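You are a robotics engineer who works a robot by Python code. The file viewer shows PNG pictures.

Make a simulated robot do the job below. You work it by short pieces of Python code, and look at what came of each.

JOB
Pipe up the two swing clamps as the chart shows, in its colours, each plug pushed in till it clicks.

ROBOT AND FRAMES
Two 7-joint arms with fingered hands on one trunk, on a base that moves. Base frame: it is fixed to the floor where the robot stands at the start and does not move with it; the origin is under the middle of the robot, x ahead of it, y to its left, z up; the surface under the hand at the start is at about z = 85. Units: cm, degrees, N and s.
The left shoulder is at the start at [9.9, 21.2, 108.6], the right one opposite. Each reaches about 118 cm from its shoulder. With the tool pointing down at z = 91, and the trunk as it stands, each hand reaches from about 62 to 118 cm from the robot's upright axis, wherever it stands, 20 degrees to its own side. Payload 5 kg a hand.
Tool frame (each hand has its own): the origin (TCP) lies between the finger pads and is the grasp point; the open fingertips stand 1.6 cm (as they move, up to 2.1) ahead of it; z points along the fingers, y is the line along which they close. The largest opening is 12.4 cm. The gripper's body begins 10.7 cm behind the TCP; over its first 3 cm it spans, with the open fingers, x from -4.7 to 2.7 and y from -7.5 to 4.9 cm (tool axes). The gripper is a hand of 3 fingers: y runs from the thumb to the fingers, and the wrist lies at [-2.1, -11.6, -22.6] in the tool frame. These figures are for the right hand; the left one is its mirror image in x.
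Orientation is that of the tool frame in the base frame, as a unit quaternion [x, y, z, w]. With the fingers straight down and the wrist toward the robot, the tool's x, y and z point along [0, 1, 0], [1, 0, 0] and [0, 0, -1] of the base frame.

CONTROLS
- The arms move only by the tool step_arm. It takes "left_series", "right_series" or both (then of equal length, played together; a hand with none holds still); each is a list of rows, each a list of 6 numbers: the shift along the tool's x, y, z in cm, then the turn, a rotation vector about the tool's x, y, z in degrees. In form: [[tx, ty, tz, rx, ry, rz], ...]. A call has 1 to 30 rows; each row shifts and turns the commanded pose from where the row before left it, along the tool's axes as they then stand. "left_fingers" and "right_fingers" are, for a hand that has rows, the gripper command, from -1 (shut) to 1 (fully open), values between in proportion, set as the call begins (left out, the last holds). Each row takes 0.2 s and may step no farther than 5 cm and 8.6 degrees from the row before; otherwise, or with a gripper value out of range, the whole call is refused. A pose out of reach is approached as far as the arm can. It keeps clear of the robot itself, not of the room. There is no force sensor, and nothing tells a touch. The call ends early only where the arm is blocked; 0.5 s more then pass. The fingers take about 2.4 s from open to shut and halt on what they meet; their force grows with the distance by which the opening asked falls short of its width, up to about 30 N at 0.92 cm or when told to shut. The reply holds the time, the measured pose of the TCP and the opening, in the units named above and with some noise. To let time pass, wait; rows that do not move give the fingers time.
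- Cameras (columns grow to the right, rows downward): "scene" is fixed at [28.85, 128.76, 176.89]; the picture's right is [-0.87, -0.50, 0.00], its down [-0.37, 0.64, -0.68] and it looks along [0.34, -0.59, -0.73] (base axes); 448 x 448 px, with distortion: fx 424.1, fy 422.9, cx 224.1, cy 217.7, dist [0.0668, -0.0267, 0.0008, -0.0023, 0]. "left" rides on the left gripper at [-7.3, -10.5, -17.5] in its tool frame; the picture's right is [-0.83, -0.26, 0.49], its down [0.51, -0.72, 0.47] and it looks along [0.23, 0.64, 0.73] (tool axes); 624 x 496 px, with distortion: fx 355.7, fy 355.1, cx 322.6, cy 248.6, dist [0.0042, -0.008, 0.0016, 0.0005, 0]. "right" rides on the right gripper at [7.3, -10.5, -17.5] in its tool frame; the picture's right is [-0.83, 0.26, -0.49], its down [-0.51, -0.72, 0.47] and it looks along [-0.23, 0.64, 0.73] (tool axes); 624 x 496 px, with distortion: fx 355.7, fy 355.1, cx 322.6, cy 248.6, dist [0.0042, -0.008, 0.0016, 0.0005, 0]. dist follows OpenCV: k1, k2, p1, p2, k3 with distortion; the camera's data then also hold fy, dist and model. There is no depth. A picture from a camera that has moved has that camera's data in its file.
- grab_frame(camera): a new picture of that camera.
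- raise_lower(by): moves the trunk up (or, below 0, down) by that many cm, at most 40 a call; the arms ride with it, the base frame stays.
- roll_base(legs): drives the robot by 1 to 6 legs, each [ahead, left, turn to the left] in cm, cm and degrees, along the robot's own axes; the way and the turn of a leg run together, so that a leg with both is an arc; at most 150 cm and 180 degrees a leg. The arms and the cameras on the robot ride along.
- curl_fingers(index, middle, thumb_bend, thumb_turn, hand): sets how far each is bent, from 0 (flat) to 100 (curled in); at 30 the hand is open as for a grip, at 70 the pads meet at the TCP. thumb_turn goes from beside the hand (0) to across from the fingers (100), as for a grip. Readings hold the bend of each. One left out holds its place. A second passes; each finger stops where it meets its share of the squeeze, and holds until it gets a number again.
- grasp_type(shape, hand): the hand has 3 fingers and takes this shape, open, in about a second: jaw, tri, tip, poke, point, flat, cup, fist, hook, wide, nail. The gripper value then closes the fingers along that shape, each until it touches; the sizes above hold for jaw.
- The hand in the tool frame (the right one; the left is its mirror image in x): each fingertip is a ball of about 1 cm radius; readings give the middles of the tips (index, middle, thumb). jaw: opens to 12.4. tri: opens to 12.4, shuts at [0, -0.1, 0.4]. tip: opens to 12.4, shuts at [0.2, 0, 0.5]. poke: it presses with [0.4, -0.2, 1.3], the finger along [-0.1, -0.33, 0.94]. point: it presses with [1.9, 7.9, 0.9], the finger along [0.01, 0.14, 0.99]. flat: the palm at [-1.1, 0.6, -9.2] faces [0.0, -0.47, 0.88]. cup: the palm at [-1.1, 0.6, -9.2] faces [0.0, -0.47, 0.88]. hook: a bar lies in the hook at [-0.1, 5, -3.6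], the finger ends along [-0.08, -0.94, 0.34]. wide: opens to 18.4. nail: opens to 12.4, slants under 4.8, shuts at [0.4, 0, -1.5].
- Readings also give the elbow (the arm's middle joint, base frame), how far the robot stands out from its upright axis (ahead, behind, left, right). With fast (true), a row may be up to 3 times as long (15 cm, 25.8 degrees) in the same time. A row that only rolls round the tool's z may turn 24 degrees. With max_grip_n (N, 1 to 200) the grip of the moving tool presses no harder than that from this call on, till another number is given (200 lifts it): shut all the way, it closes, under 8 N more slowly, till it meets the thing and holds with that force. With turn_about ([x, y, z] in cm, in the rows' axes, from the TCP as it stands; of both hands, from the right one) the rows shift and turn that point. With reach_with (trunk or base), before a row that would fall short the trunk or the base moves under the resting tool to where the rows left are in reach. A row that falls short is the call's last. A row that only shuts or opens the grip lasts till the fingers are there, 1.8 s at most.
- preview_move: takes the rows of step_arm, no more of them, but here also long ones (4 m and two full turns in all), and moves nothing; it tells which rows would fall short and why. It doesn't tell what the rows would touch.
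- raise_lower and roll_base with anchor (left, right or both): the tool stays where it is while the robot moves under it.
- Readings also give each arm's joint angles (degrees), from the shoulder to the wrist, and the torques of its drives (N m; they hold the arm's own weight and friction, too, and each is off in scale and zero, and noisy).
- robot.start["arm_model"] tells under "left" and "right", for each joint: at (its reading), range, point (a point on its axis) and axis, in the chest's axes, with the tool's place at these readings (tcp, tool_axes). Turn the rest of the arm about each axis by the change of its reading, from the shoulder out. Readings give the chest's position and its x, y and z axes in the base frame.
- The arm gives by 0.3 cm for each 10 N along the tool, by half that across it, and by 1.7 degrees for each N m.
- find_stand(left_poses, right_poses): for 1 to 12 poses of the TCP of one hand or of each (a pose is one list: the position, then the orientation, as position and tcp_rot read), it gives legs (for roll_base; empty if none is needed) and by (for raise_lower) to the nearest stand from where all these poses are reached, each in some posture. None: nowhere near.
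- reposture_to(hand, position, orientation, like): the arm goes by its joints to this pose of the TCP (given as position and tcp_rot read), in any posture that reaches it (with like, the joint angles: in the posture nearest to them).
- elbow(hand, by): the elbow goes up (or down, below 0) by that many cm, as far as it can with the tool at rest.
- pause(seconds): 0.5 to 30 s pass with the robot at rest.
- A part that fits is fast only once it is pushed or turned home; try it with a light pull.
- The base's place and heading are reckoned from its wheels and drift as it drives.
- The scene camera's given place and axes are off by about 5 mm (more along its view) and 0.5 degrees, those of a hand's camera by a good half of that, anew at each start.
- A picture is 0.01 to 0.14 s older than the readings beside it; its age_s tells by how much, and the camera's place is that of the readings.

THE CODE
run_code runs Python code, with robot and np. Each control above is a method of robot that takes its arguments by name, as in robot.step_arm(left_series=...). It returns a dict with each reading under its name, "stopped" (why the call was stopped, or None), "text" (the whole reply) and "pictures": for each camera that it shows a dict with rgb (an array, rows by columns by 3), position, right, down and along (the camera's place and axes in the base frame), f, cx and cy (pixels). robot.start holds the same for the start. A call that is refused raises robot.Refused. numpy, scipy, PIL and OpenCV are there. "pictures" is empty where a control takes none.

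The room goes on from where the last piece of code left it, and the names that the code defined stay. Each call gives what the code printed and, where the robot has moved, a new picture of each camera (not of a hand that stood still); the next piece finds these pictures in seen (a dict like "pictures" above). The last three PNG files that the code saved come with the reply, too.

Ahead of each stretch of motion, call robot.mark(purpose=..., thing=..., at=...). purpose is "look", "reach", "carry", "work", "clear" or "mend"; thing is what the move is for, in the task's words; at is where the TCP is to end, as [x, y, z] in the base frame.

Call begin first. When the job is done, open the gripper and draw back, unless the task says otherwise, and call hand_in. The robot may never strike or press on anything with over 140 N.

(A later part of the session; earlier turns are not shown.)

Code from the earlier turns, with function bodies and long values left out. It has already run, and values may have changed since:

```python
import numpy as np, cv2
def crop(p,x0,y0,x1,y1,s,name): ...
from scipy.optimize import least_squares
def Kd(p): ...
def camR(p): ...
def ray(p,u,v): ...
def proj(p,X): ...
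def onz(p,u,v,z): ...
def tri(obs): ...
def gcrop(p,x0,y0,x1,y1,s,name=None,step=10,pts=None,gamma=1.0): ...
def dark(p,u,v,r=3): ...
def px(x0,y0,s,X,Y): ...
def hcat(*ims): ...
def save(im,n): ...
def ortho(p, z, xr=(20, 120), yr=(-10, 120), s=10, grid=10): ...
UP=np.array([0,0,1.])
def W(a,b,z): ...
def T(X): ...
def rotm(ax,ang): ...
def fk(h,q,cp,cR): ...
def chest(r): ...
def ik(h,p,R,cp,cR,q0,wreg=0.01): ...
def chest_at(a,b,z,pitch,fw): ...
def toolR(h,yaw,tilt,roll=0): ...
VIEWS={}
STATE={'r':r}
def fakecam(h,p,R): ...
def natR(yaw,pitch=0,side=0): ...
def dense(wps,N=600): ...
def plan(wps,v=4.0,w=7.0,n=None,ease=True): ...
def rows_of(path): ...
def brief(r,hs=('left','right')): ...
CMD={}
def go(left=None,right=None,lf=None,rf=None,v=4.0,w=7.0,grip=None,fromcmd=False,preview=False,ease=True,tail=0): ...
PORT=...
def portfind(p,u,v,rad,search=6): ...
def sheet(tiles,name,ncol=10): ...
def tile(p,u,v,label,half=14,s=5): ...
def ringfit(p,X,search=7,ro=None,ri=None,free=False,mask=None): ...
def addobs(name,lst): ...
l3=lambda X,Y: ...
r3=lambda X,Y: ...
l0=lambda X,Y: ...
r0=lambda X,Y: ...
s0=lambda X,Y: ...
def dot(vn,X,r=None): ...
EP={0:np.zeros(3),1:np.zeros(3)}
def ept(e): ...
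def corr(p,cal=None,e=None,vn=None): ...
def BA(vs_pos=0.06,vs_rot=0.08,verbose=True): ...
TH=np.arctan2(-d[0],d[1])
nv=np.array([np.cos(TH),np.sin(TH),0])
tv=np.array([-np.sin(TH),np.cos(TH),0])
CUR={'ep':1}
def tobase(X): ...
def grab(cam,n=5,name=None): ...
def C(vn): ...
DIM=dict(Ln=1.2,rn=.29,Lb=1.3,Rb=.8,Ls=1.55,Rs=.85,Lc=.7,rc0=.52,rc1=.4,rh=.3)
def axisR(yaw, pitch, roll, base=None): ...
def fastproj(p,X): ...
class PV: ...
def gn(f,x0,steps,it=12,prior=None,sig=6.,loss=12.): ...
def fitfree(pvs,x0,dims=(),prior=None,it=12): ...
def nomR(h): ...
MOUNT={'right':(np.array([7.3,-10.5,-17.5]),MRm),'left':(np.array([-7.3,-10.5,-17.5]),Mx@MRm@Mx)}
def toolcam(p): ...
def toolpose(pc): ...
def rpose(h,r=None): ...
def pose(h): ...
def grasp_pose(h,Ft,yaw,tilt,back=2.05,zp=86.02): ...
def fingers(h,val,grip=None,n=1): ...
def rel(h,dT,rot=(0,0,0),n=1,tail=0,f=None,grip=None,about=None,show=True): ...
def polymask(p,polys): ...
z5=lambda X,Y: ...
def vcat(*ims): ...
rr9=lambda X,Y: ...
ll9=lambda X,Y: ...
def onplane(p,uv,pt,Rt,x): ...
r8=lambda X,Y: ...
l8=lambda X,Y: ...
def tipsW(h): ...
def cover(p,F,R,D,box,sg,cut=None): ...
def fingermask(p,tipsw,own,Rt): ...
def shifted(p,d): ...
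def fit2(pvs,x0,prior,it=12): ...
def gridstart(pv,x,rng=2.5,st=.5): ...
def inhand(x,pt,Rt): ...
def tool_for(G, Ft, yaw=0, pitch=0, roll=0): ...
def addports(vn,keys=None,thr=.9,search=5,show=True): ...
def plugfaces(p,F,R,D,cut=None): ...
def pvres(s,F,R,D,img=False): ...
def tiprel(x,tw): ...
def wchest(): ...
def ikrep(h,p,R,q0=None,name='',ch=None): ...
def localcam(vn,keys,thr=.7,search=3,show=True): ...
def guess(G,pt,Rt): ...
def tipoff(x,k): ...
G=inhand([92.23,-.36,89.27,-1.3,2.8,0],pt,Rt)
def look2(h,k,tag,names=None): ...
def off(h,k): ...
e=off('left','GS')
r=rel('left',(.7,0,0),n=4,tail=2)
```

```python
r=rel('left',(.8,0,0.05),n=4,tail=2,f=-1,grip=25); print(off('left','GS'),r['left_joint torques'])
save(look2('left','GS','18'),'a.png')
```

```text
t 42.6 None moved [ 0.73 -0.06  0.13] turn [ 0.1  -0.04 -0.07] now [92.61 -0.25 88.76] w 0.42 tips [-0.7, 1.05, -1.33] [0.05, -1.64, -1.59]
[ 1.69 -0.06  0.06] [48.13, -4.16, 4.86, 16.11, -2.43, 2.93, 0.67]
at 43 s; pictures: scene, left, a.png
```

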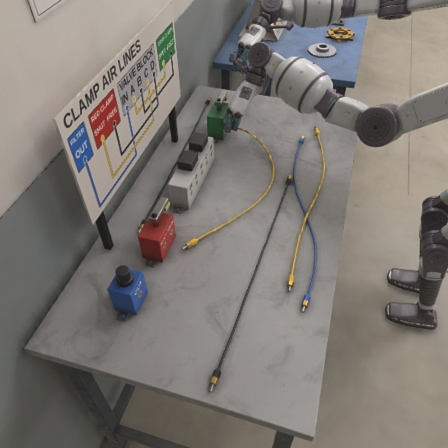

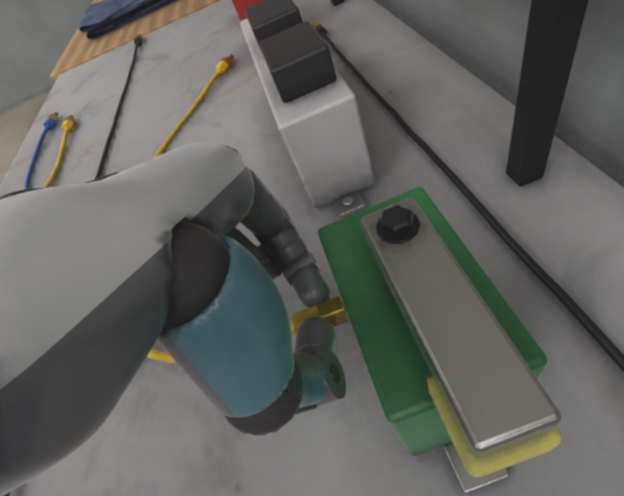

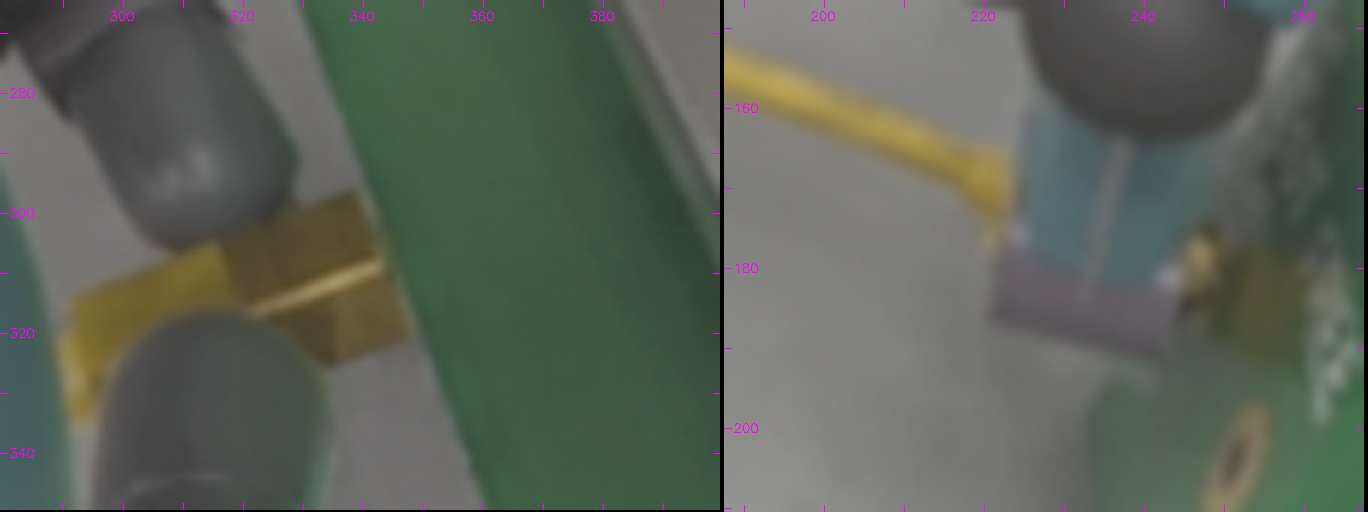

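```python
def blockmask(p,k,margin=.05):
    # mask what the block's top edge and face cover, seen from above
    X=T(PORT[k]); m=np.ones(p['rgb'].shape[:2],np.uint8)
    for z in (93.8,X[2]+.9):
        q=fastproj(p,np.array([W(X[0]-margin,X[1]-3,z),W(X[0]-margin,X[1]+3,z),W(X[0]+3,X[1]+3,z),W(X[0]+3,X[1]-3,z)]))
        cv2.fillPoly(m,[np.round(q).astype(np.int32)],0)
    return m.astype(bool)
def seated(vn,k,G=None,x0=None,k_=4,back=0):
    p=corr(VIEWS[vn]); h=p['cam']; pt,Rt=toolpose(p); tw=np.array(VIEWS[vn]['r'][h+'_fingertips'])[[0,2]]@Rt.T+pt; X=T(PORT[k])
    x=np.array([X[0]-back,X[1],X[2],0,0,0]) if x0 is None else np.array(x0)
    pv=PV(p,W(*x[:3]),axisR(*x[3:]),mask=fingermask(p,tw,True,Rt)&blockmask(p,k),pad=3.5)
    o=fitfree([pv],x,prior=lambda x:np.array([(x[2]-X[2])/.02,x[4]/.5])); x=o[0]
    print(vn,'F - port',x[:3]-X,'angles',x[3:6],'rms %.1f'%o[3],'tips',tiprel(x,tw).ravel()); return x,pv.show(W(*x[:3]),axisR(*x[3:6]),k=k_)
ims=[seated(vn,'GS',back=b)[1] for vn,b in [('L16',1.2),('L17',.65),('L18',.2)]]
save(vcat(*ims),'a.png')
```

```text
L16 F - port [-1.24 -0.03  0.08] angles [0.55 1.99 1.42] rms 5.2 tips [-1.54  1.31  0.75 -1.99 -1.42  0.89]
L17 F - port [-0.69 -0.08  0.05] angles [-0.39  2.05  1.15] rms 4.2 tips [-1.49  1.34  0.67 -1.99 -1.45  0.8 ]
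L18 F - port [-0.3  -0.08  0.03] angles [-1.48  0.43  2.03] rms 4.1 tips [-1.19  1.25  0.78 -1.9  -1.46  0.85]
at 43 s; pictures: a.png
```

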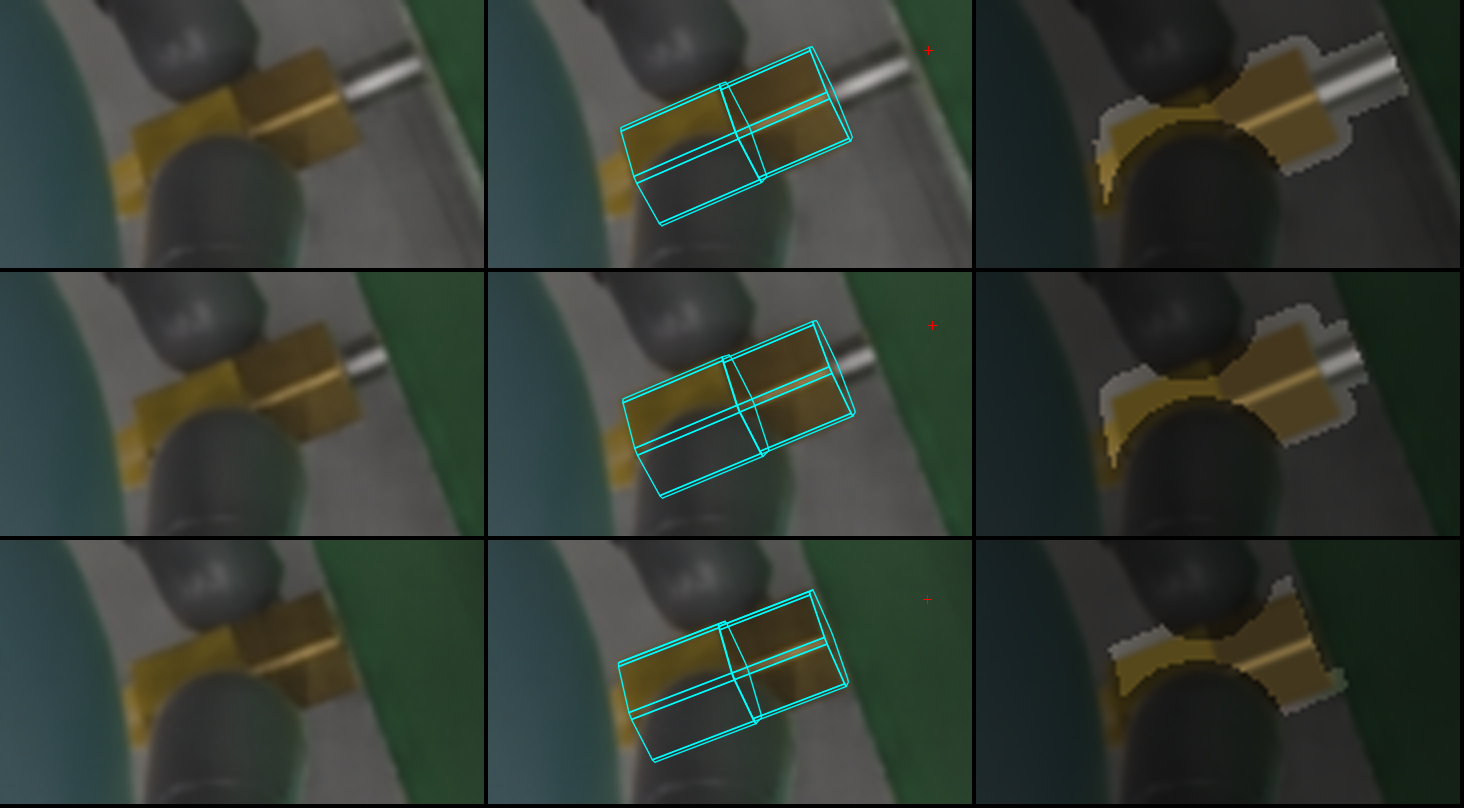

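```python
r=rel('left',(.4,0,-0.03),n=2,tail=2,f=-1,grip=200); print(off('left','GS'),r['left_joint torques'])
im=look2('left','GS','19'); x,im2=seated('L19','GS',back=.15); save(vcat(im,im2),'a.png')
```

```text
t 43.4 None moved [ 0.22  0.16 -0.01] turn [-0.04  0.04  0.04] now [92.83 -0.09 88.76] w 0.47 tips [-0.7, 1.05, -1.33] [0.05, -1.64, -1.59]
[1.91 0.11 0.05] [50.21, -2.82, 4.09, 17.17, -2.8, 3.68, 0.83]
L19 F - port [-0.12  0.07  0.01] angles [-0.73 -0.33  0.19] rms 4.0 tips [-1.14  1.29  0.78 -1.89 -1.42  0.84]
at 43 s; pictures: scene, a.png
```

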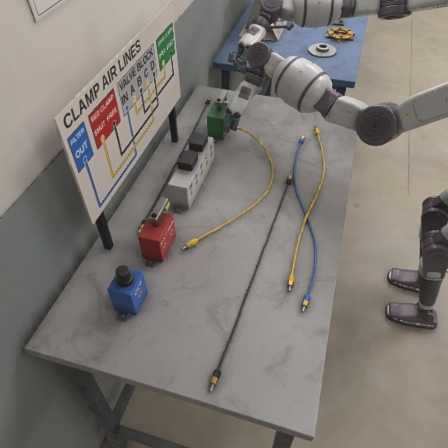

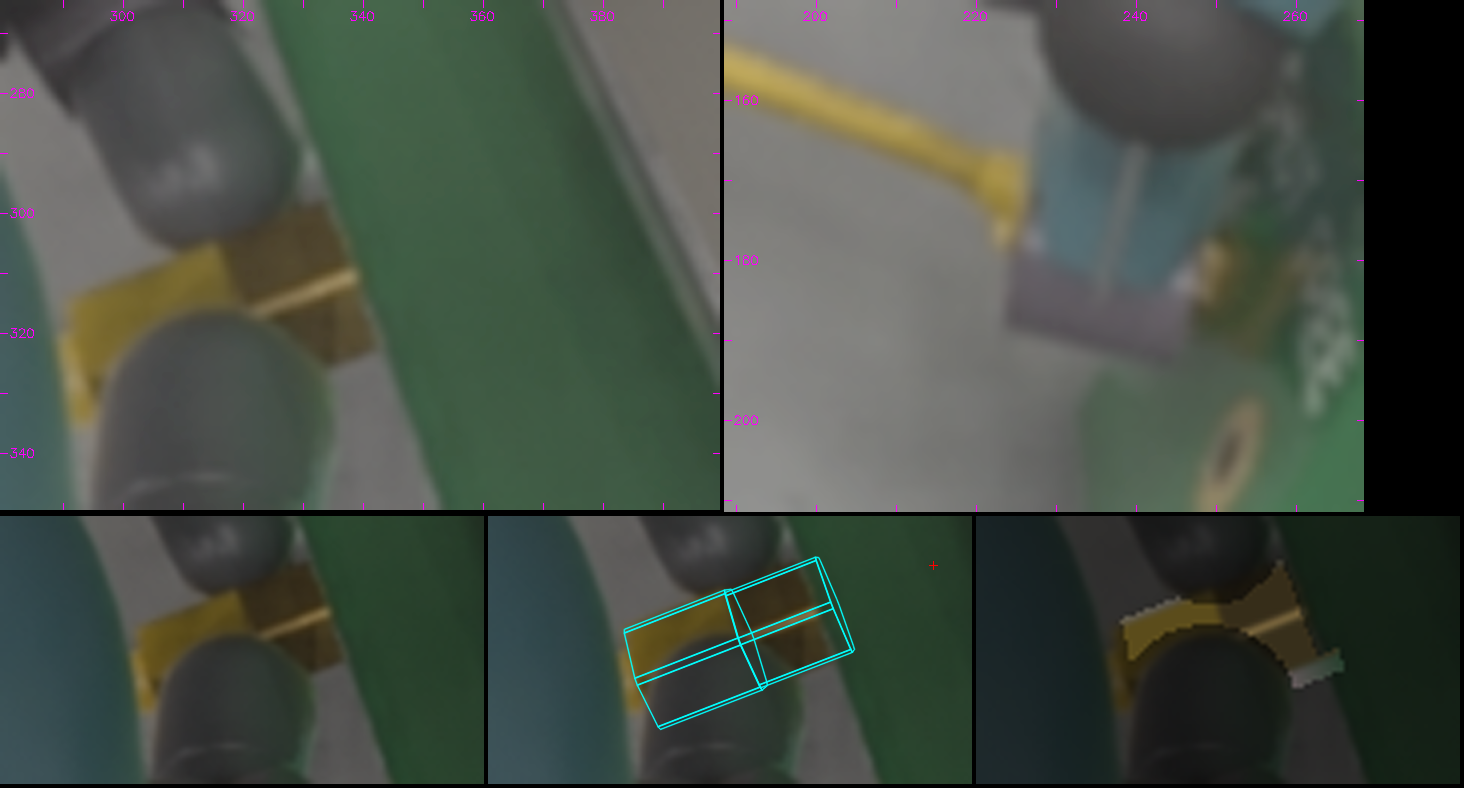

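```python
r=rel('left',(.3,-.06,0),n=2,tail=2); print(off('left','GS'),r['left_joint torques'])
im=look2('left','GS','20'); x,im2=seated('L20','GS',back=.05); save(vcat(im,im2),'a.png')
```

```text
t 44.3 None moved [ 0.21  0.09 -0.05] turn [ 0.13 -0.18  0.07] now [93.04  0.   88.7 ] w 0.42 tips [-0.7, 1.05, -1.33] [0.07, -1.57, -1.56]
[2.12 0.2  0.  ] [52.51, -3.88, 4.14, 17.04, -2.96, 4.83, 0.91]
L20 F - port [-0.    0.13 -0.  ] angles [-0.46 -0.24 -0.61] rms 3.1 tips [-1.04  1.32  0.74 -1.81 -1.31  0.76]
at 44 s; pictures: scene, a.png
```

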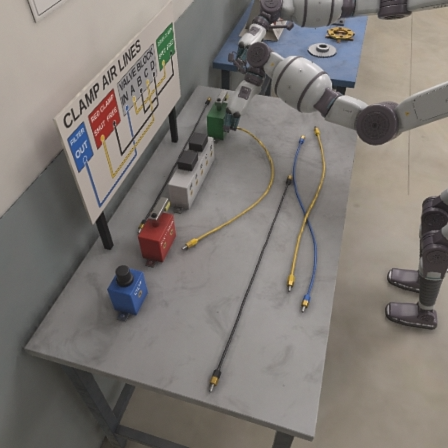

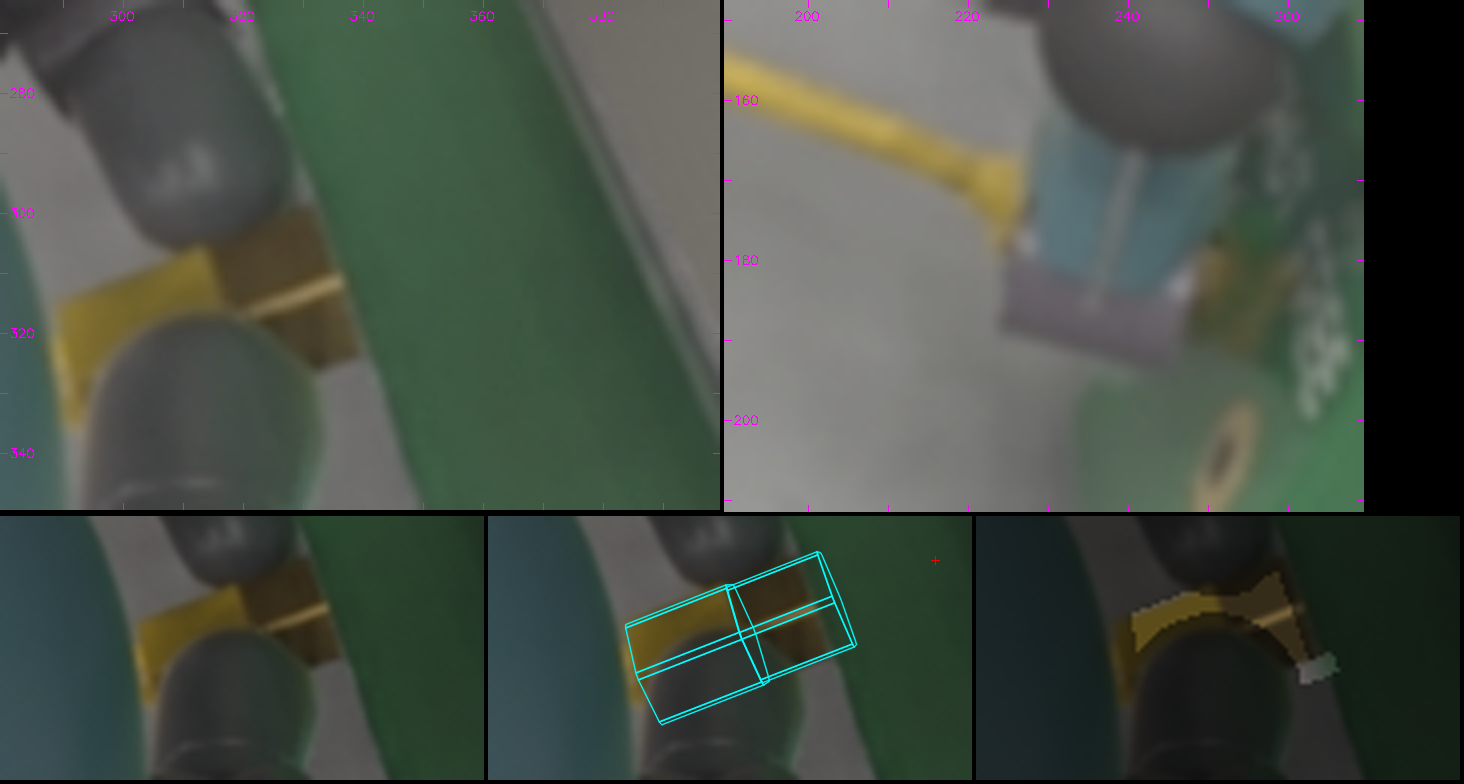

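```python
def track(a,b,uv,half=6,guess=(0,0),ch=None):
    f=lambda p:(p['rgb'].astype(np.float32)@np.array(ch if ch is not None else [.5,.5,0],np.float32))
    A,B=f(a),f(b); hx,hy=(half,half) if np.isscalar(half) else half
    U,V=np.meshgrid(np.arange(-hx,hx+1)+uv[0],np.arange(-hy,hy+1)+uv[1])
    from scipy.ndimage import map_coordinates as mc
    t=mc(A,[V,U],order=3,mode='nearest').ravel()
    x0,y0=int(max(U.min()-25,0)),int(max(V.min()-25,0)); Bc=B[y0:int(V.max()+25),x0:int(U.max()+25)]
    def res(d):
        s=mc(Bc,[V+d[1]-y0,U+d[0]-x0],order=3,mode='nearest').ravel(); M=np.c_[s,np.ones_like(s)]
        return M@np.linalg.lstsq(M,t,rcond=None)[0]-t
    best=min(((res(np.add(guess,(i,j)))**2).sum(),i,j) for i in range(-4,5) for j in range(-3,4))
    s=least_squares(res,np.add(guess,best[1:])+.01,diff_step=None); return s.x
ref=VIEWS['R19']
for vn,g in [('R16',(-10,-4)),('R17',(-6,-2)),('R18',(-2,-1)),('R20',(0,0))]:
    d=track(ref,VIEWS[vn],(218,168),(4,7),g,ch=[.5,.5,-1]); e=track(ref,VIEWS[vn],(252,205),8); print(vn,d,e,'rel cm',(d-e)/8.3)
ref=VIEWS['L19']
for vn,g in [('L17',(14,-6)),('L18',(3,-1)),('L20',(-2,1))]:
    print(vn,'plug',track(ref,VIEWS[vn],(313,309),4,(0,0) if vn!='L17' else (4,-2),ch=[.5,.5,-1]),'bolt on table',track(ref,VIEWS[vn],(343,205),8,np.array(g)*.5),'edge',track(ref,VIEWS[vn],(316,232),6,g))
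```

```text
R16 [-10.82  -3.73] [-0.26 -1.13] rel cm [-1.27 -0.31]
R17 [-5.82 -2.1 ] [-0.04 -0.89] rel cm [-0.7  -0.15]
R18 [-2.05 -1.25] [-0.11 -0.35] rel cm [-0.23 -0.11]
R20 [0.62 0.59] [0.34 0.4 ] rel cm [0.03 0.02]
L17 plug [ 5.49 -1.86] bolt on table [ 9.76 -4.85] edge [16.58 -8.18]
L18 plug [ 0.26 -0.17] bolt on table [ 2.95 -1.03] edge [ 5.15 -1.9 ]
L20 plug [-1.73  0.55] bolt on table [-1.15  0.66] edge [-1.9   0.84]
at 44 s; pictures: none, as the robot has not moved
```

```python
robot.mark(purpose='work',thing='light pull on the yellow plug in SHUT of the green clamp',at=tobase(pose('left')[0]-1.1*nv))
r=rel('left',(-1.15,-.05,0),n=4,tail=2); print(off('left','GS'),r['left_joint torques'])
im=look2('left','GS','21'); x,im2=seated('L21','GS',back=.05); save(vcat(im,im2),'a.png')
ref=VIEWS['R19']; d=track(ref,VIEWS['R21'],(216,167),(3,7),ch=[.5,.5,-1]); e=track(ref,VIEWS['R21'],(252,205),8); print(d,e,(d-e)/8.3)
```

```text
t 45.6 None moved [-0.32 -0.19  0.01] turn [-0.14 -0.07 -0.12] now [92.71 -0.19 88.71] w 0.41 tips [-0.7, 1.05, -1.33] [-0.06, -1.71, -1.58]
[1.8  0.01 0.02] [38.93, -5.2, 2.17, 13.94, -0.78, -2.02, -0.21]
L21 F - port [-0.09 -0.03  0.02] angles [ 0.2   0.21 -0.88] rms 4.0 tips [-1.26  1.31  0.74 -1.94 -1.45  0.82]
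[-0.42 -1.76] [-0.06 -2.55] [-0.04  0.1 ]
at 46 s; pictures: scene, right, a.png
```

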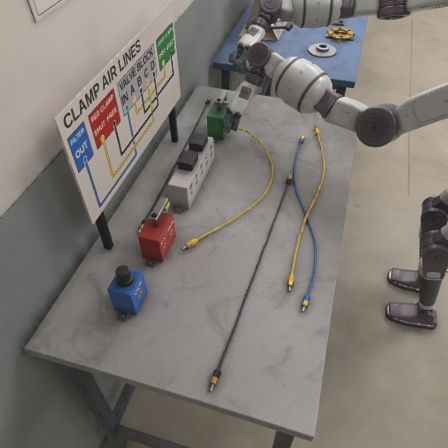

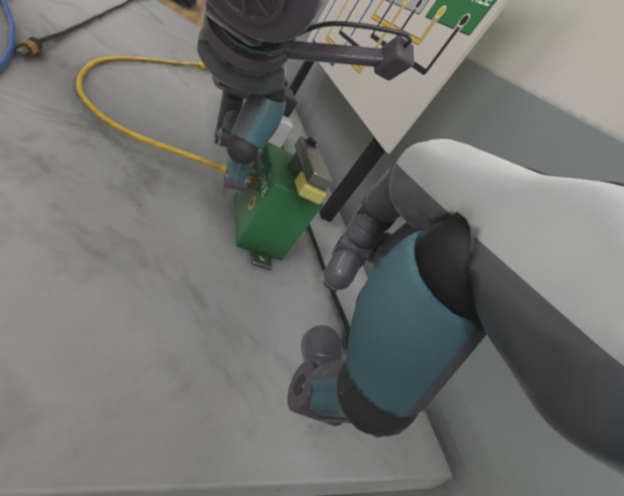

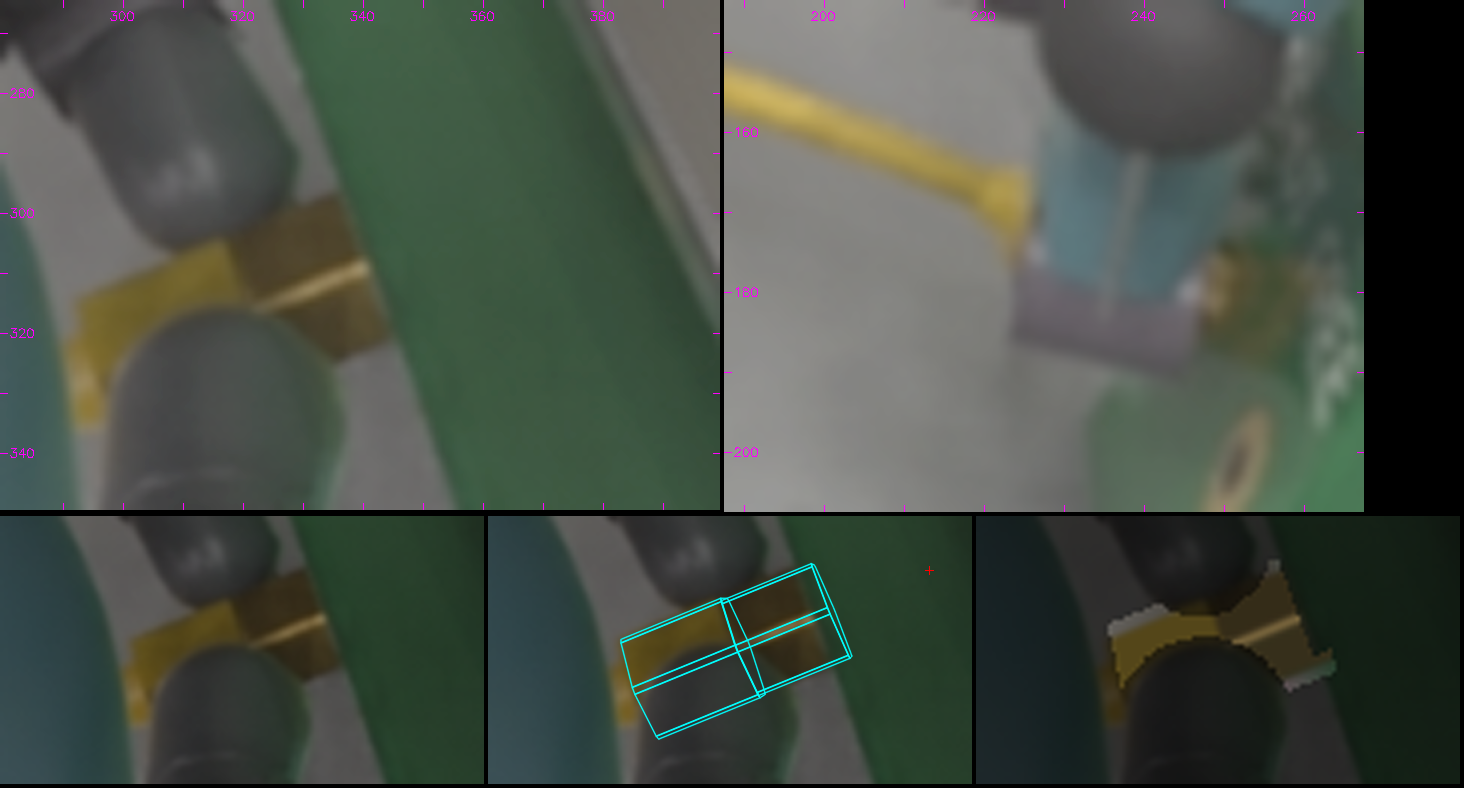

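```python
def obspose(h,k,dist=38,a=78.5,z=108.5,yaw=78,pit=22):
    s=1 if h=='right' else -1; R=natR(s*yaw,pit); X=T(PORT[k]); return W(a,X[1]-s*dist,z)-R@MOUNT[h][0],R
ch=chest_at(5.5,62,135.7,13.4,1)
qR=[50,5,-30,80,-20,-90,100]; qL=[60,40,-50,80,90,-60,-30]
ikrep('right',W(88,48,84.8),toolR('right',55,30),qR,'pickY1L',ch); ikrep('right',W(92.5,30,88.6),toolR('right',0,15),qR,'A',ch); ikrep('right',W(92.5,50.8,88.6),toolR('right',0,15),qR,'RF',ch); ikrep('right',W(70.7,82,84.8),toolR('right',90,30),qR,'K1L',ch)
for k in ['A','RF']:
    p,R=obspose('left',k); print(T(p),proj(fakecam('left',p,R),PORT[k])); ikrep('left',p,R,qL,'obs'+k,ch)
robot.mark(purpose='clear',thing='yellow plug in SHUT of the green clamp',at=tobase(W(80,2,104)))
r=fingers('left',-0.52)
p,R=pose('left')
r=go(left=[(p+W(-.4,0,3),R),(W(86,-1,98),natR(60,5)),(W(80,4,104),natR(-10,10)),(W(80,2,105),natR(-60,18))],right=[(W(88,-32,101),natR(45,15)),(W(77,-38,103),toolR('right',62,30))],v=4,w=8); brief(r)
grab('scene',8,'S22'); grab('left',6,'L22'); grab('right',6,'R22')
save(ortho(corr(VIEWS['S22']),85.8,(30,115),(-15,120),10),'a.png')
```

```text
pickY1L [ 43.  26. -36.  90.  10. -62.  82.] err 0.0 marg 49 elbow [33. 22. 98.] wrist [ 71.  44. 103.]
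A [ 53.   3.  -5.  68. -33. -94.  92.] err 0.0 marg 21 elbow [ 41.  39. 100.] wrist [ 85.  42. 110.]
RF [  58.   -4.  -25.   60.  -26. -103.  110.] err 0.0 marg 12 elbow [ 44.  45. 104.] wrist [ 85.  62. 110.]
K1L [ 42.  12. -53.  97.  13. -62.  69.] err 0.0 marg 35 elbow [33. 34. 95.] wrist [ 59.  69. 103.]
[89.03 53.55 96.21] [336.98 228.5 ]
obsA [ 72.  18. -58.  62. 101. -54. -59.] err 0.0 marg 41 elbow [ 49.  95. 113.] wrist [ 87.  73. 113.]
[89.03 74.33 96.21] [336.88 228.53]
obsRF [ 64.  27. -38.  62.  99. -70. -69.] err 0.0 marg 45 elbow [ 44. 103. 110.] wrist [ 87.  94. 113.]
t 47.1 stopped None base [7.98, -10.22, 13.0]
  left T [92.25 -0.17 88.66] w 3.1 tips [[-0.39, 2.54, -1.47], [1.27, -0.36, -5.83], [-0.22, -2.6, -1.6]] q [59.4, 0.2, -30.2, 60.8, -18.5, -105.0, 112.5] elb [ 45.   7. 105.]
left 23 rows; off [-0.07  0.03 -0.02] [-0.15 -0.06 -0.11]
right 23 rows; off [-0.07 -0.21  0.16] [-0.36  0.02  0.34]
t 52.2 stopped None base [7.98, -10.22, 13.0]
  left T [ 79.99   2.1  104.91] w 3.11 tips [[-0.39, 2.54, -1.47], [1.32, -0.4, -5.66], [-0.22, -2.6, -1.6]] q [53.3, 39.8, -30.7, 97.6, 80.2, -63.1, -29.8] elb [ 36.  38. 108.]
  right T [ 77.01 -38.17 103.1 ] w 2.75 tips [[0.42, 2.35, -1.35], [-1.28, -0.37, -5.7], [0.32, -2.45, -1.56]] q [61.8, 61.5, -56.5, 115.3, 38.4, -60.4, 92.5] elb [ 28. -74. 120.]
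at 52 s; pictures: scene, right, left, a.png
```

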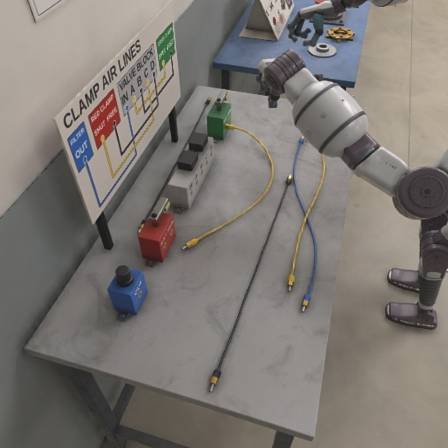

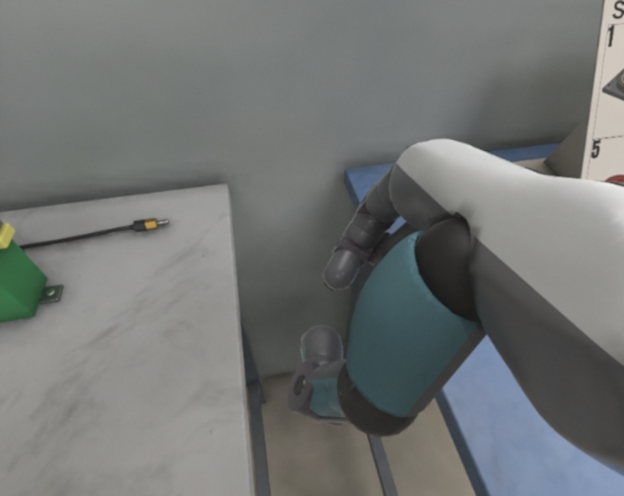

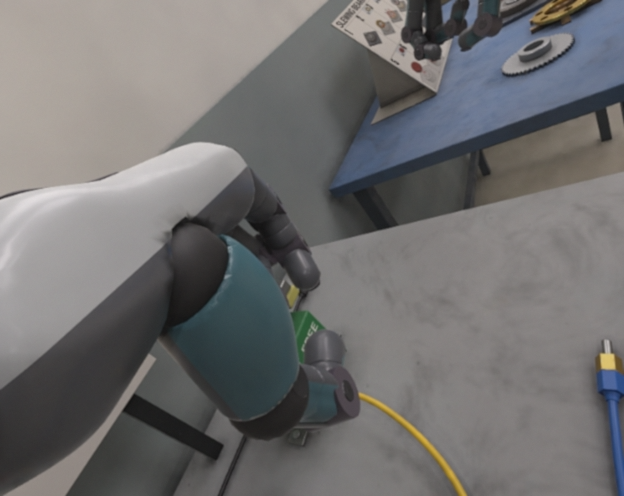

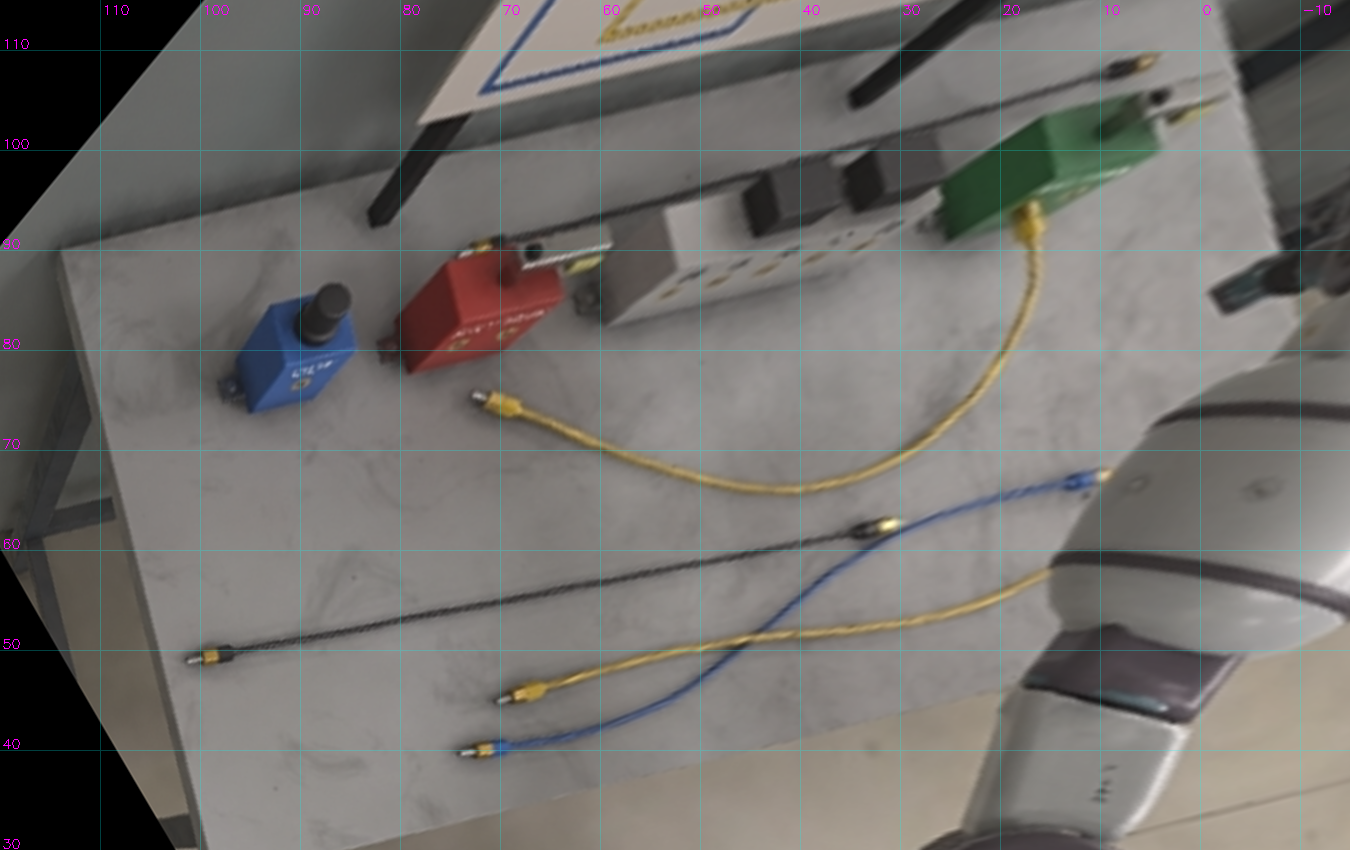

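```python
def ortho(p,z,ar=(40,118),br=(-35,100),s=10,grid=10):
    A=np.arange(ar[1],ar[0],-1/s); B=np.arange(br[1],br[0],-1/s); Bb,Aa=np.meshgrid(B,A)
    X=Aa[...,None]*nv+Bb[...,None]*tv+z*UP; uv=fastproj(p,X); Xc=(X-p['position'])@camR(p)
    bad=(Xc[...,2]<=0)|((Xc[...,0]**2+Xc[...,1]**2)>1.6*Xc[...,2]**2); uv[bad]=-10
    im=cv2.remap(p['rgb'],uv[...,0].astype(np.float32),uv[...,1].astype(np.float32),cv2.INTER_CUBIC).copy(); ov=im.copy()
    for g in np.arange(np.ceil(ar[0]/grid)*grid,ar[1],grid):
        r_=int((ar[1]-g)*s); cv2.line(ov,(0,r_),(im.shape[1],r_),(0,255,255),1)
        for i in (im,ov): cv2.putText(i,'%g'%g,(2,r_-2),0,.45,(255,0,255),1)
    for g in np.arange(np.ceil(br[0]/grid)*grid,br[1],grid):
        c=int((br[1]-g)*s); cv2.line(ov,(c,0),(c,im.shape[0]),(0,255,255),1)
        for i in (im,ov): cv2.putText(i,'%g'%g,(c+2,14),0,.45,(255,0,255),1)
    return cv2.addWeighted(im,.75,ov,.25,0)
def basepose():
    x,y,hd=STATE['r']['robot x, y, heading']; Re,te=ept(EP[CUR['ep']]); X=Re@np.array([x,y,0])+te
    return T(X)[:2],hd+EP[CUR['ep']][2]-np.degrees(TH)
def roll_to(a,b,hd=0):
    (a0,b0),h0=basepose(); turn=hd-h0; m=np.radians(h0+turn/2); da,db=a-a0,b-b0
    leg=[float(da*np.cos(m)+db*np.sin(m)),float(-da*np.sin(m)+db*np.cos(m)),float(turn)]
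    r=robot.roll_base(legs=[leg]); STATE['r']=r; e=max(EP)+1; EP[e]=EP[CUR['ep']].copy(); CUR['ep']=e; CMD.clear()
    print(leg,r['stopped'],basepose()); return r
robot.mark(purpose='reach',thing='left plug of the first yellow hose',at=tobase(W(88.9,50,84.8)))
r=roll_to(5.5,62); brief(r)
grab('left',6,'L23'); grab('right',6,'R23')
tl=addports('R23',search=14,thr=.88)+addports('L23',search=14,thr=.88); sheet(tl,'a.png')
```

```text
[-0.30293630700689606, 73.82293085219337, 0.7445267208006907] None (array([ 6.57, 62.58]), np.float64(-0.94452672080069))
t 59.0 stopped None base [-8.49, 62.35, 12.8]
  left T [ 80.63  76.52 105.  ] w 3.11 tips [[-0.39, 2.54, -1.47], [1.32, -0.4, -5.66], [-0.22, -2.6, -1.6]] q [53.3, 39.8, -30.7, 97.7, 80.1, -63.1, -29.6] elb [ 36. 113. 108.]
  right T [ 77.51  36.43 103.04] w 2.75 tips [[0.42, 2.35, -1.35], [-1.28, -0.37, -5.7], [0.32, -2.45, -1.56]] q [61.7, 61.6, -56.5, 115.3, 38.4, -60.3, 92.5] elb [ 28.   0. 120.]
R23 RS 0.960 [ 1.42 -0.02]
R23 RF 0.965 [1.6  0.03]
R23 IN 0.983 [2.09 0.07]
L23 RS 0.953 [-0.31 -1.56]
L23 RF 0.960 [-0.27 -1.29]
L23 IN 0.977 [ 0.01 -0.94]
L23 A 0.977 [-0.02 -0.89]
L23 B 0.972 [-5.02 13.17]
L23 C 0.974 [ 0.19 -0.67]
L23 D 0.972 [-4.02 11.25]
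L23 GS 0.579 [ 1.93 -0.15]
L23 GF 0.563 [-1.32  8.56]
at 59 s; pictures: scene, right, left, a.png
```

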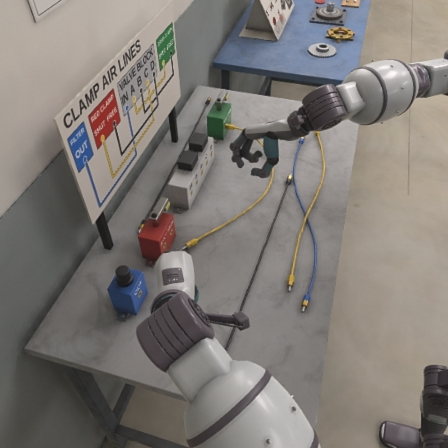

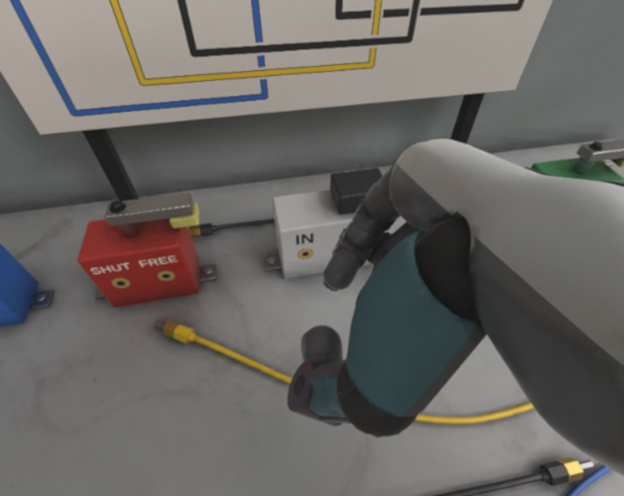

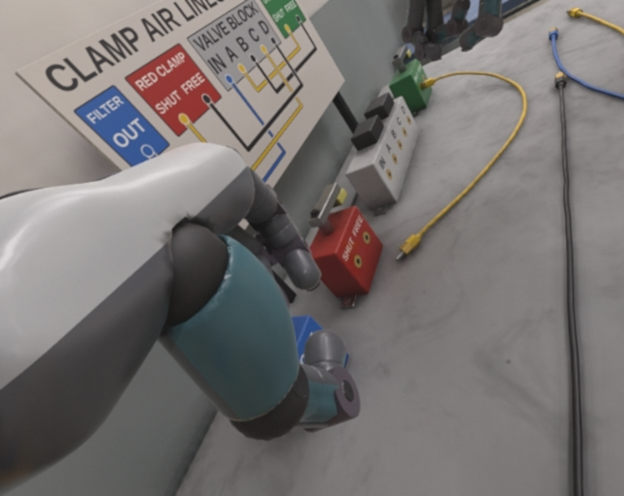

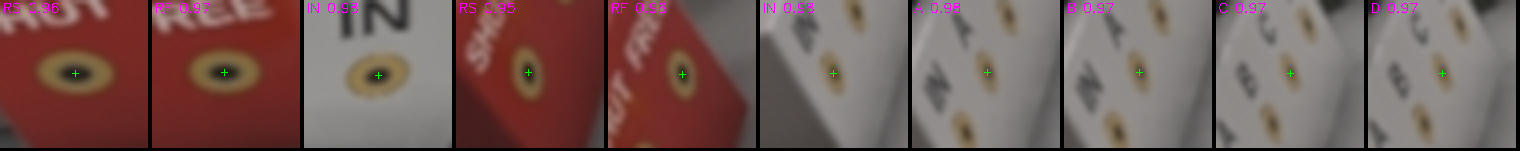

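```python
addports('L23',['B','D'],search=3)
addports('S0',search=1,thr=.6)
BA()
# coarse place of a lying plug from two pixels (brass front, sleeve rear)
ZT=86.0
def lying(vn,uvF,uvR,mask=None,z=None,k=5,roll0=(0,20,40)):
    p=C(vn); z=z or ZT; F=T(onz(p,*uvF,z)); B=T(onz(p,*uvR,z)); yaw=np.degrees(np.arctan2(*(F-B)[1::-1])); best=None
    for ro in roll0:
        x=np.array([F[0],F[1],z,yaw,0,ro])
        for it in range(2):
            pv=PV(p,W(*x[:3]),axisR(*x[3:]),mask=mask,pad=4 if it==0 else 3.2)
            o=gn(lambda y:pv.res(W(y[0],y[1],z),axisR(y[2],0,y[3]),DIM),x[[0,1,3,5]],[.03,.03,.8,2.5],it=8); x[[0,1,3,5]]=o[0]
        if best is None or o[3]<best[0]: best=(o[3],x.copy(),pv)
    _,x,pv=best; print(vn,'lying',x,'rms %.1f'%best[0]); return x,pv.show(W(*x[:3]),axisR(*x[3:]),k=k)
x1,i1=lying('R23',(166,327),(192,338),roll0=(0,)); x2,i2=lying('L23',(403,253),(418,237),roll0=(0,)); save(vcat(i1,i2),'a.png')
```

```text
L23 B 0.967 [ 0.07 -0.87]
L23 D 0.970 [ 0.23 -0.67]
S0 RS 0.412 [0.13 0.01]
S0 RF 0.361 [0.06 0.28]
S0 IN 0.345 [0.2  0.12]
S0 A 0.517 [ 0.07 -0.  ]
S0 B 0.436 [0.09 0.1 ]
S0 D 0.483 [-0.    0.33]
L0 rms 0.16 max 0.59 g_bl [ 0.08 -0.03 -0.02 -0.   -0.05  0.01]
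L1 rms 0.02 max 0.04 C [-0.04  0.03 -0.    0.12  0.11  0.  ]
L13 rms 0.08 max 0.25 C [-0.   -0.03 -0.02  0.02  0.01 -0.03]
L2 rms 0.02 max 0.06 A [-0.02 -0.    0.02 -0.01  0.01 -0.02]
L23 rms 0.03 max 0.07 B [-0.02 -0.01 -0.01 -0.02  0.03 -0.01]
L3 rms 0.28 max 0.77 g_bl [ 0.01  0.03  0.02 -0.01 -0.05  0.04]
R0 rms 0.35 max 1.25 g_tr [-0.02 -0.02 -0.01 -0.04  0.04  0.03]
R1 rms 0.03 max 0.06 B [-0.01  0.02 -0.    0.07  0.03 -0.01]
R13 rms 0.06 max 0.08 GF [ 0.   -0.01  0.    0.01 -0.   -0.01]
R2 rms 0.03 max 0.06 D [-0.02 -0.01  0.   -0.02  0.05 -0.  ]
R23 rms 0.02 max 0.03 IN [ 0.02  0.01 -0.03  0.01 -0.   -0.02]
R3 rms 0.20 max 0.63 g_tr [ 0.02  0.03  0.06  0.06 -0.08 -0.01]
S0 rms 0.10 max 0.22 GF None
cost 30.75381494665617 170
left [ 0.01  0.09 -0.05  0.08 -0.18  0.65] [0.09 0.11 0.1  0.08 0.08 0.09]
right [ 0.25 -0.02 -0.01 -0.16 -0.    0.1 ] [0.11 0.12 0.12 0.1  0.11 0.08]
scene [-0.29  0.32 -0.07 -0.11 -0.41 -0.24] [0.5  0.43 0.46 0.18 0.23 0.26]
{0: array([-0.23,  0.05,  0.14]), 1: array([0., 0., 0.]), 2: array([0.08, 0.27, 0.14])}
A [94.47 29.92 89.54] [0.08 0.06 0.12]
B [94.47 25.13 89.53] [0.08 0.06 0.12]
C [94.46 20.34 89.53] [0.07 0.07 0.12]
D [94.46 15.55 89.54] [0.07 0.07 0.12]
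F [94.43 71.13 89.54] [0.21 0.18 0.12]
GF [94.48 -5.23 89.54] [0.07 0.08 0.12]
GS [94.47 -0.42 89.54] [0.07 0.07 0.12]
IN [94.47 34.72 89.54] [0.08 0.07 0.12]
RF [94.48 50.7  89.53] [0.11 0.07 0.12]
RS [94.47 55.51 89.54] [0.11 0.08 0.12]
g_bl [94.65  2.   85.24] [0.09 0.08 0.13]
g_br [94.64 -7.69 85.21] [0.09 0.09 0.13]
g_tl [94.63  2.02 93.94] [0.08 0.08 0.13]
g_tr [94.73 -7.73 93.87] [0.09 0.09 0.12]
y1tip [ 88.48 -22.51  85.91] [0.1  0.1  0.13]
R23 lying [89.99 51.28 86.   55.87  0.   -1.55] rms 3.0
L23 lying [89.96 51.69 86.   56.32  0.    0.97] rms 3.8
at 59 s; pictures: a.png
```

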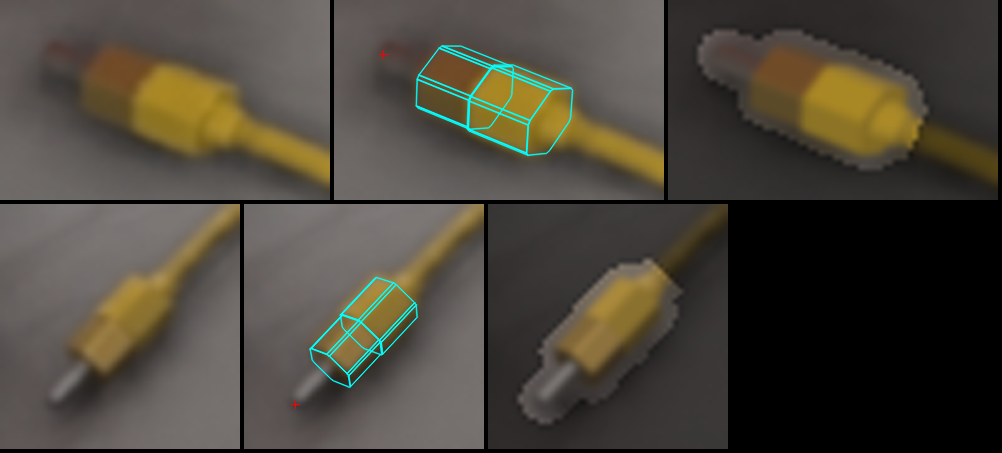

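```python
PINCH={'left':np.array([-.35,-.1,-1.55]),'right':np.array([.4,-.1,-1.5])}
def handmask(vn):
    p=C(vn); h=p['cam']; pt,Rt=toolpose(p); tw=np.array(VIEWS[vn]['r'][h+'_fingertips'])[[0,2]]@Rt.T+pt
    return fingermask(p,tw,True,Rt),tw
def refit(vn,x,k=4,z=None):
    p=C(vn); m,tw=handmask(vn); x=np.array(x,float); z=z or x[2]; x[2]=z
    pv=PV(p,W(*x[:3]),axisR(*x[3:]),mask=m,pad=7)
    best=min(((pv.res(W(x[0]+i,x[1]+j,z),axisR(*x[3:]),DIM)**2).mean(),i,j) for i in np.arange(-.45,.46,.15) for j in np.arange(-.45,.46,.15)); x[:2]+=best[1:]
    for it in range(2):
        pv=PV(p,W(*x[:3]),axisR(*x[3:]),mask=m,pad=3.5)
        o=gn(lambda y:pv.res(W(y[0],y[1],z),axisR(y[2],x[4],y[3]),DIM),x[[0,1,3,5]],[.03,.03,.8,2.5],it=8); x[[0,1,3,5]]=o[0]
    print(vn,'plug',x,'rms %.1f'%o[3],'tips',tiprel(x,tw).ravel()); return x,pv.show(W(*x[:3]),axisR(*x[3:]),k=k)
xp=np.array([90.0,51.45,86,56,0,0])
pg,Rg=grasp_pose('right',xp[:2],xp[3],30,back=2.25,zp=86.28); print(T(pg))
r=go(right=[(pg+W(-2.5,-3,8),Rg),(pg+W(-.2,-.2,2.8),Rg),(pg+W(0,0,.65),Rg)],rf=-.52,v=3,tail=2); brief(r,['right'])
grab('right',6,'R24'); xp,im=refit('R24',xp); save(im,'a.png')
```

```text
[89.05 49.86 84.78]
right 13 rows; off [ 0.13  0.15 -0.04] [-0.01  0.15  0.21]
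t 61.7 stopped None base [-8.48, 62.33, 12.8]
  right T [89.13 49.72 85.32] w 2.9 tips [[0.51, 2.46, -1.4], [-1.28, -0.37, -5.7], [0.29, -2.55, -1.63]] q [59.3, 34.8, -62.8, 88.6, 18.0, -57.7, 101.0] elb [ 39.  16. 108.]
R24 plug [90.13 51.4  86.   55.26  0.   -4.56] rms 3.3 tips [-1.9  -2.48  0.85 -2.28  2.52  0.95]
at 62 s; pictures: scene, right, a.png
```

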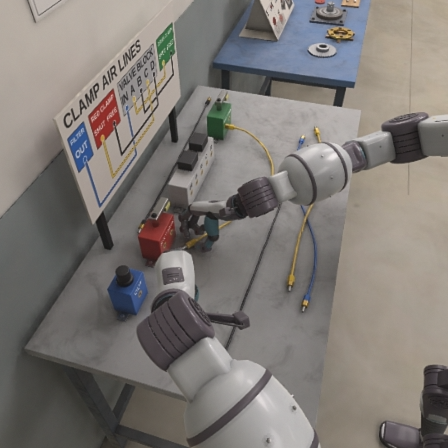

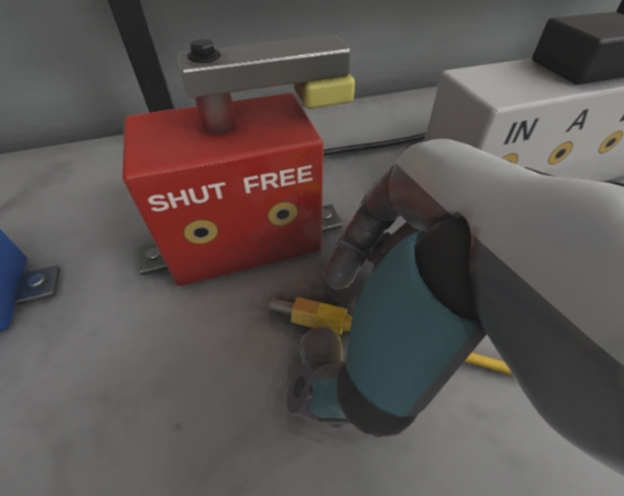

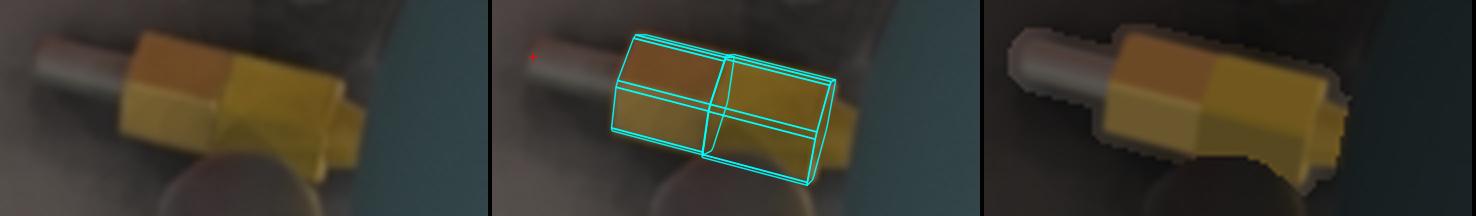

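```python
def settle_and_pinch(h,xp,back=2.25,ztip=86.2,tag=''):
    tw=tipsW(h); q=tiprel(xp,tw); mid=q.mean(0); Rr_=np.array([nv,tv,UP])@axisR(xp[3],0,0)
    lat=mid[1]+(0.07 if h=='left' else -0.07)     # the thumb's tip is a little thicker
    d=Rr_@np.array([-back-mid[0],-lat,0]); d[2]=ztip-T(tw)[:,2].mean(); print('move',d)
    r=rel(h,d,n=2,tail=1); print(T(tipsW(h)),r[h+'_joint torques'])
    return r
r=settle_and_pinch('right',xp)
grab('right',6,'R25'); xp,im=refit('R25',xp)
r=fingers('right',-1,grip=5); grab('right',6,'R26'); xq,im2=refit('R26',xp); save(vcat(im,im2),'a.png')
```

```text
move [-0.13 -0.1  -0.7 ]
t 62.6 None moved [-0.19 -0.27 -0.68] turn [ 0.07  0.06 -0.06] now [89.   49.74 84.71] w 2.9 tips [0.51, 2.46, -1.4] [0.29, -2.55, -1.63]
[[90.9  48.16 86.17]
 [86.57 50.69 86.28]] [35.18, 2.5, 22.31, 6.4, -0.94, 1.4, 0.38]
R25 plug [90.12 51.29 86.   55.59  0.   -4.27] rms 3.3 tips [-2.14 -2.42  0.17 -2.5   2.59  0.28]
t 64.4 stopped None base [-8.49, 62.33, 12.8]
  right T [89.   49.44 84.56] w 0.92 tips [[0.58, 1.3, -1.34], [-1.29, -0.51, -6.4], [0.35, -1.87, -1.67]] q [58.7, 34.9, -62.7, 88.3, 17.5, -57.2, 101.1] elb [ 39.  16. 108.]
R26 plug [89.89 51.43 86.   58.12  0.   -4.24] rms 4.3 tips [-2.13 -1.44  0.17 -2.39  1.74  0.35]
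at 64 s; pictures: scene, right, a.png
```

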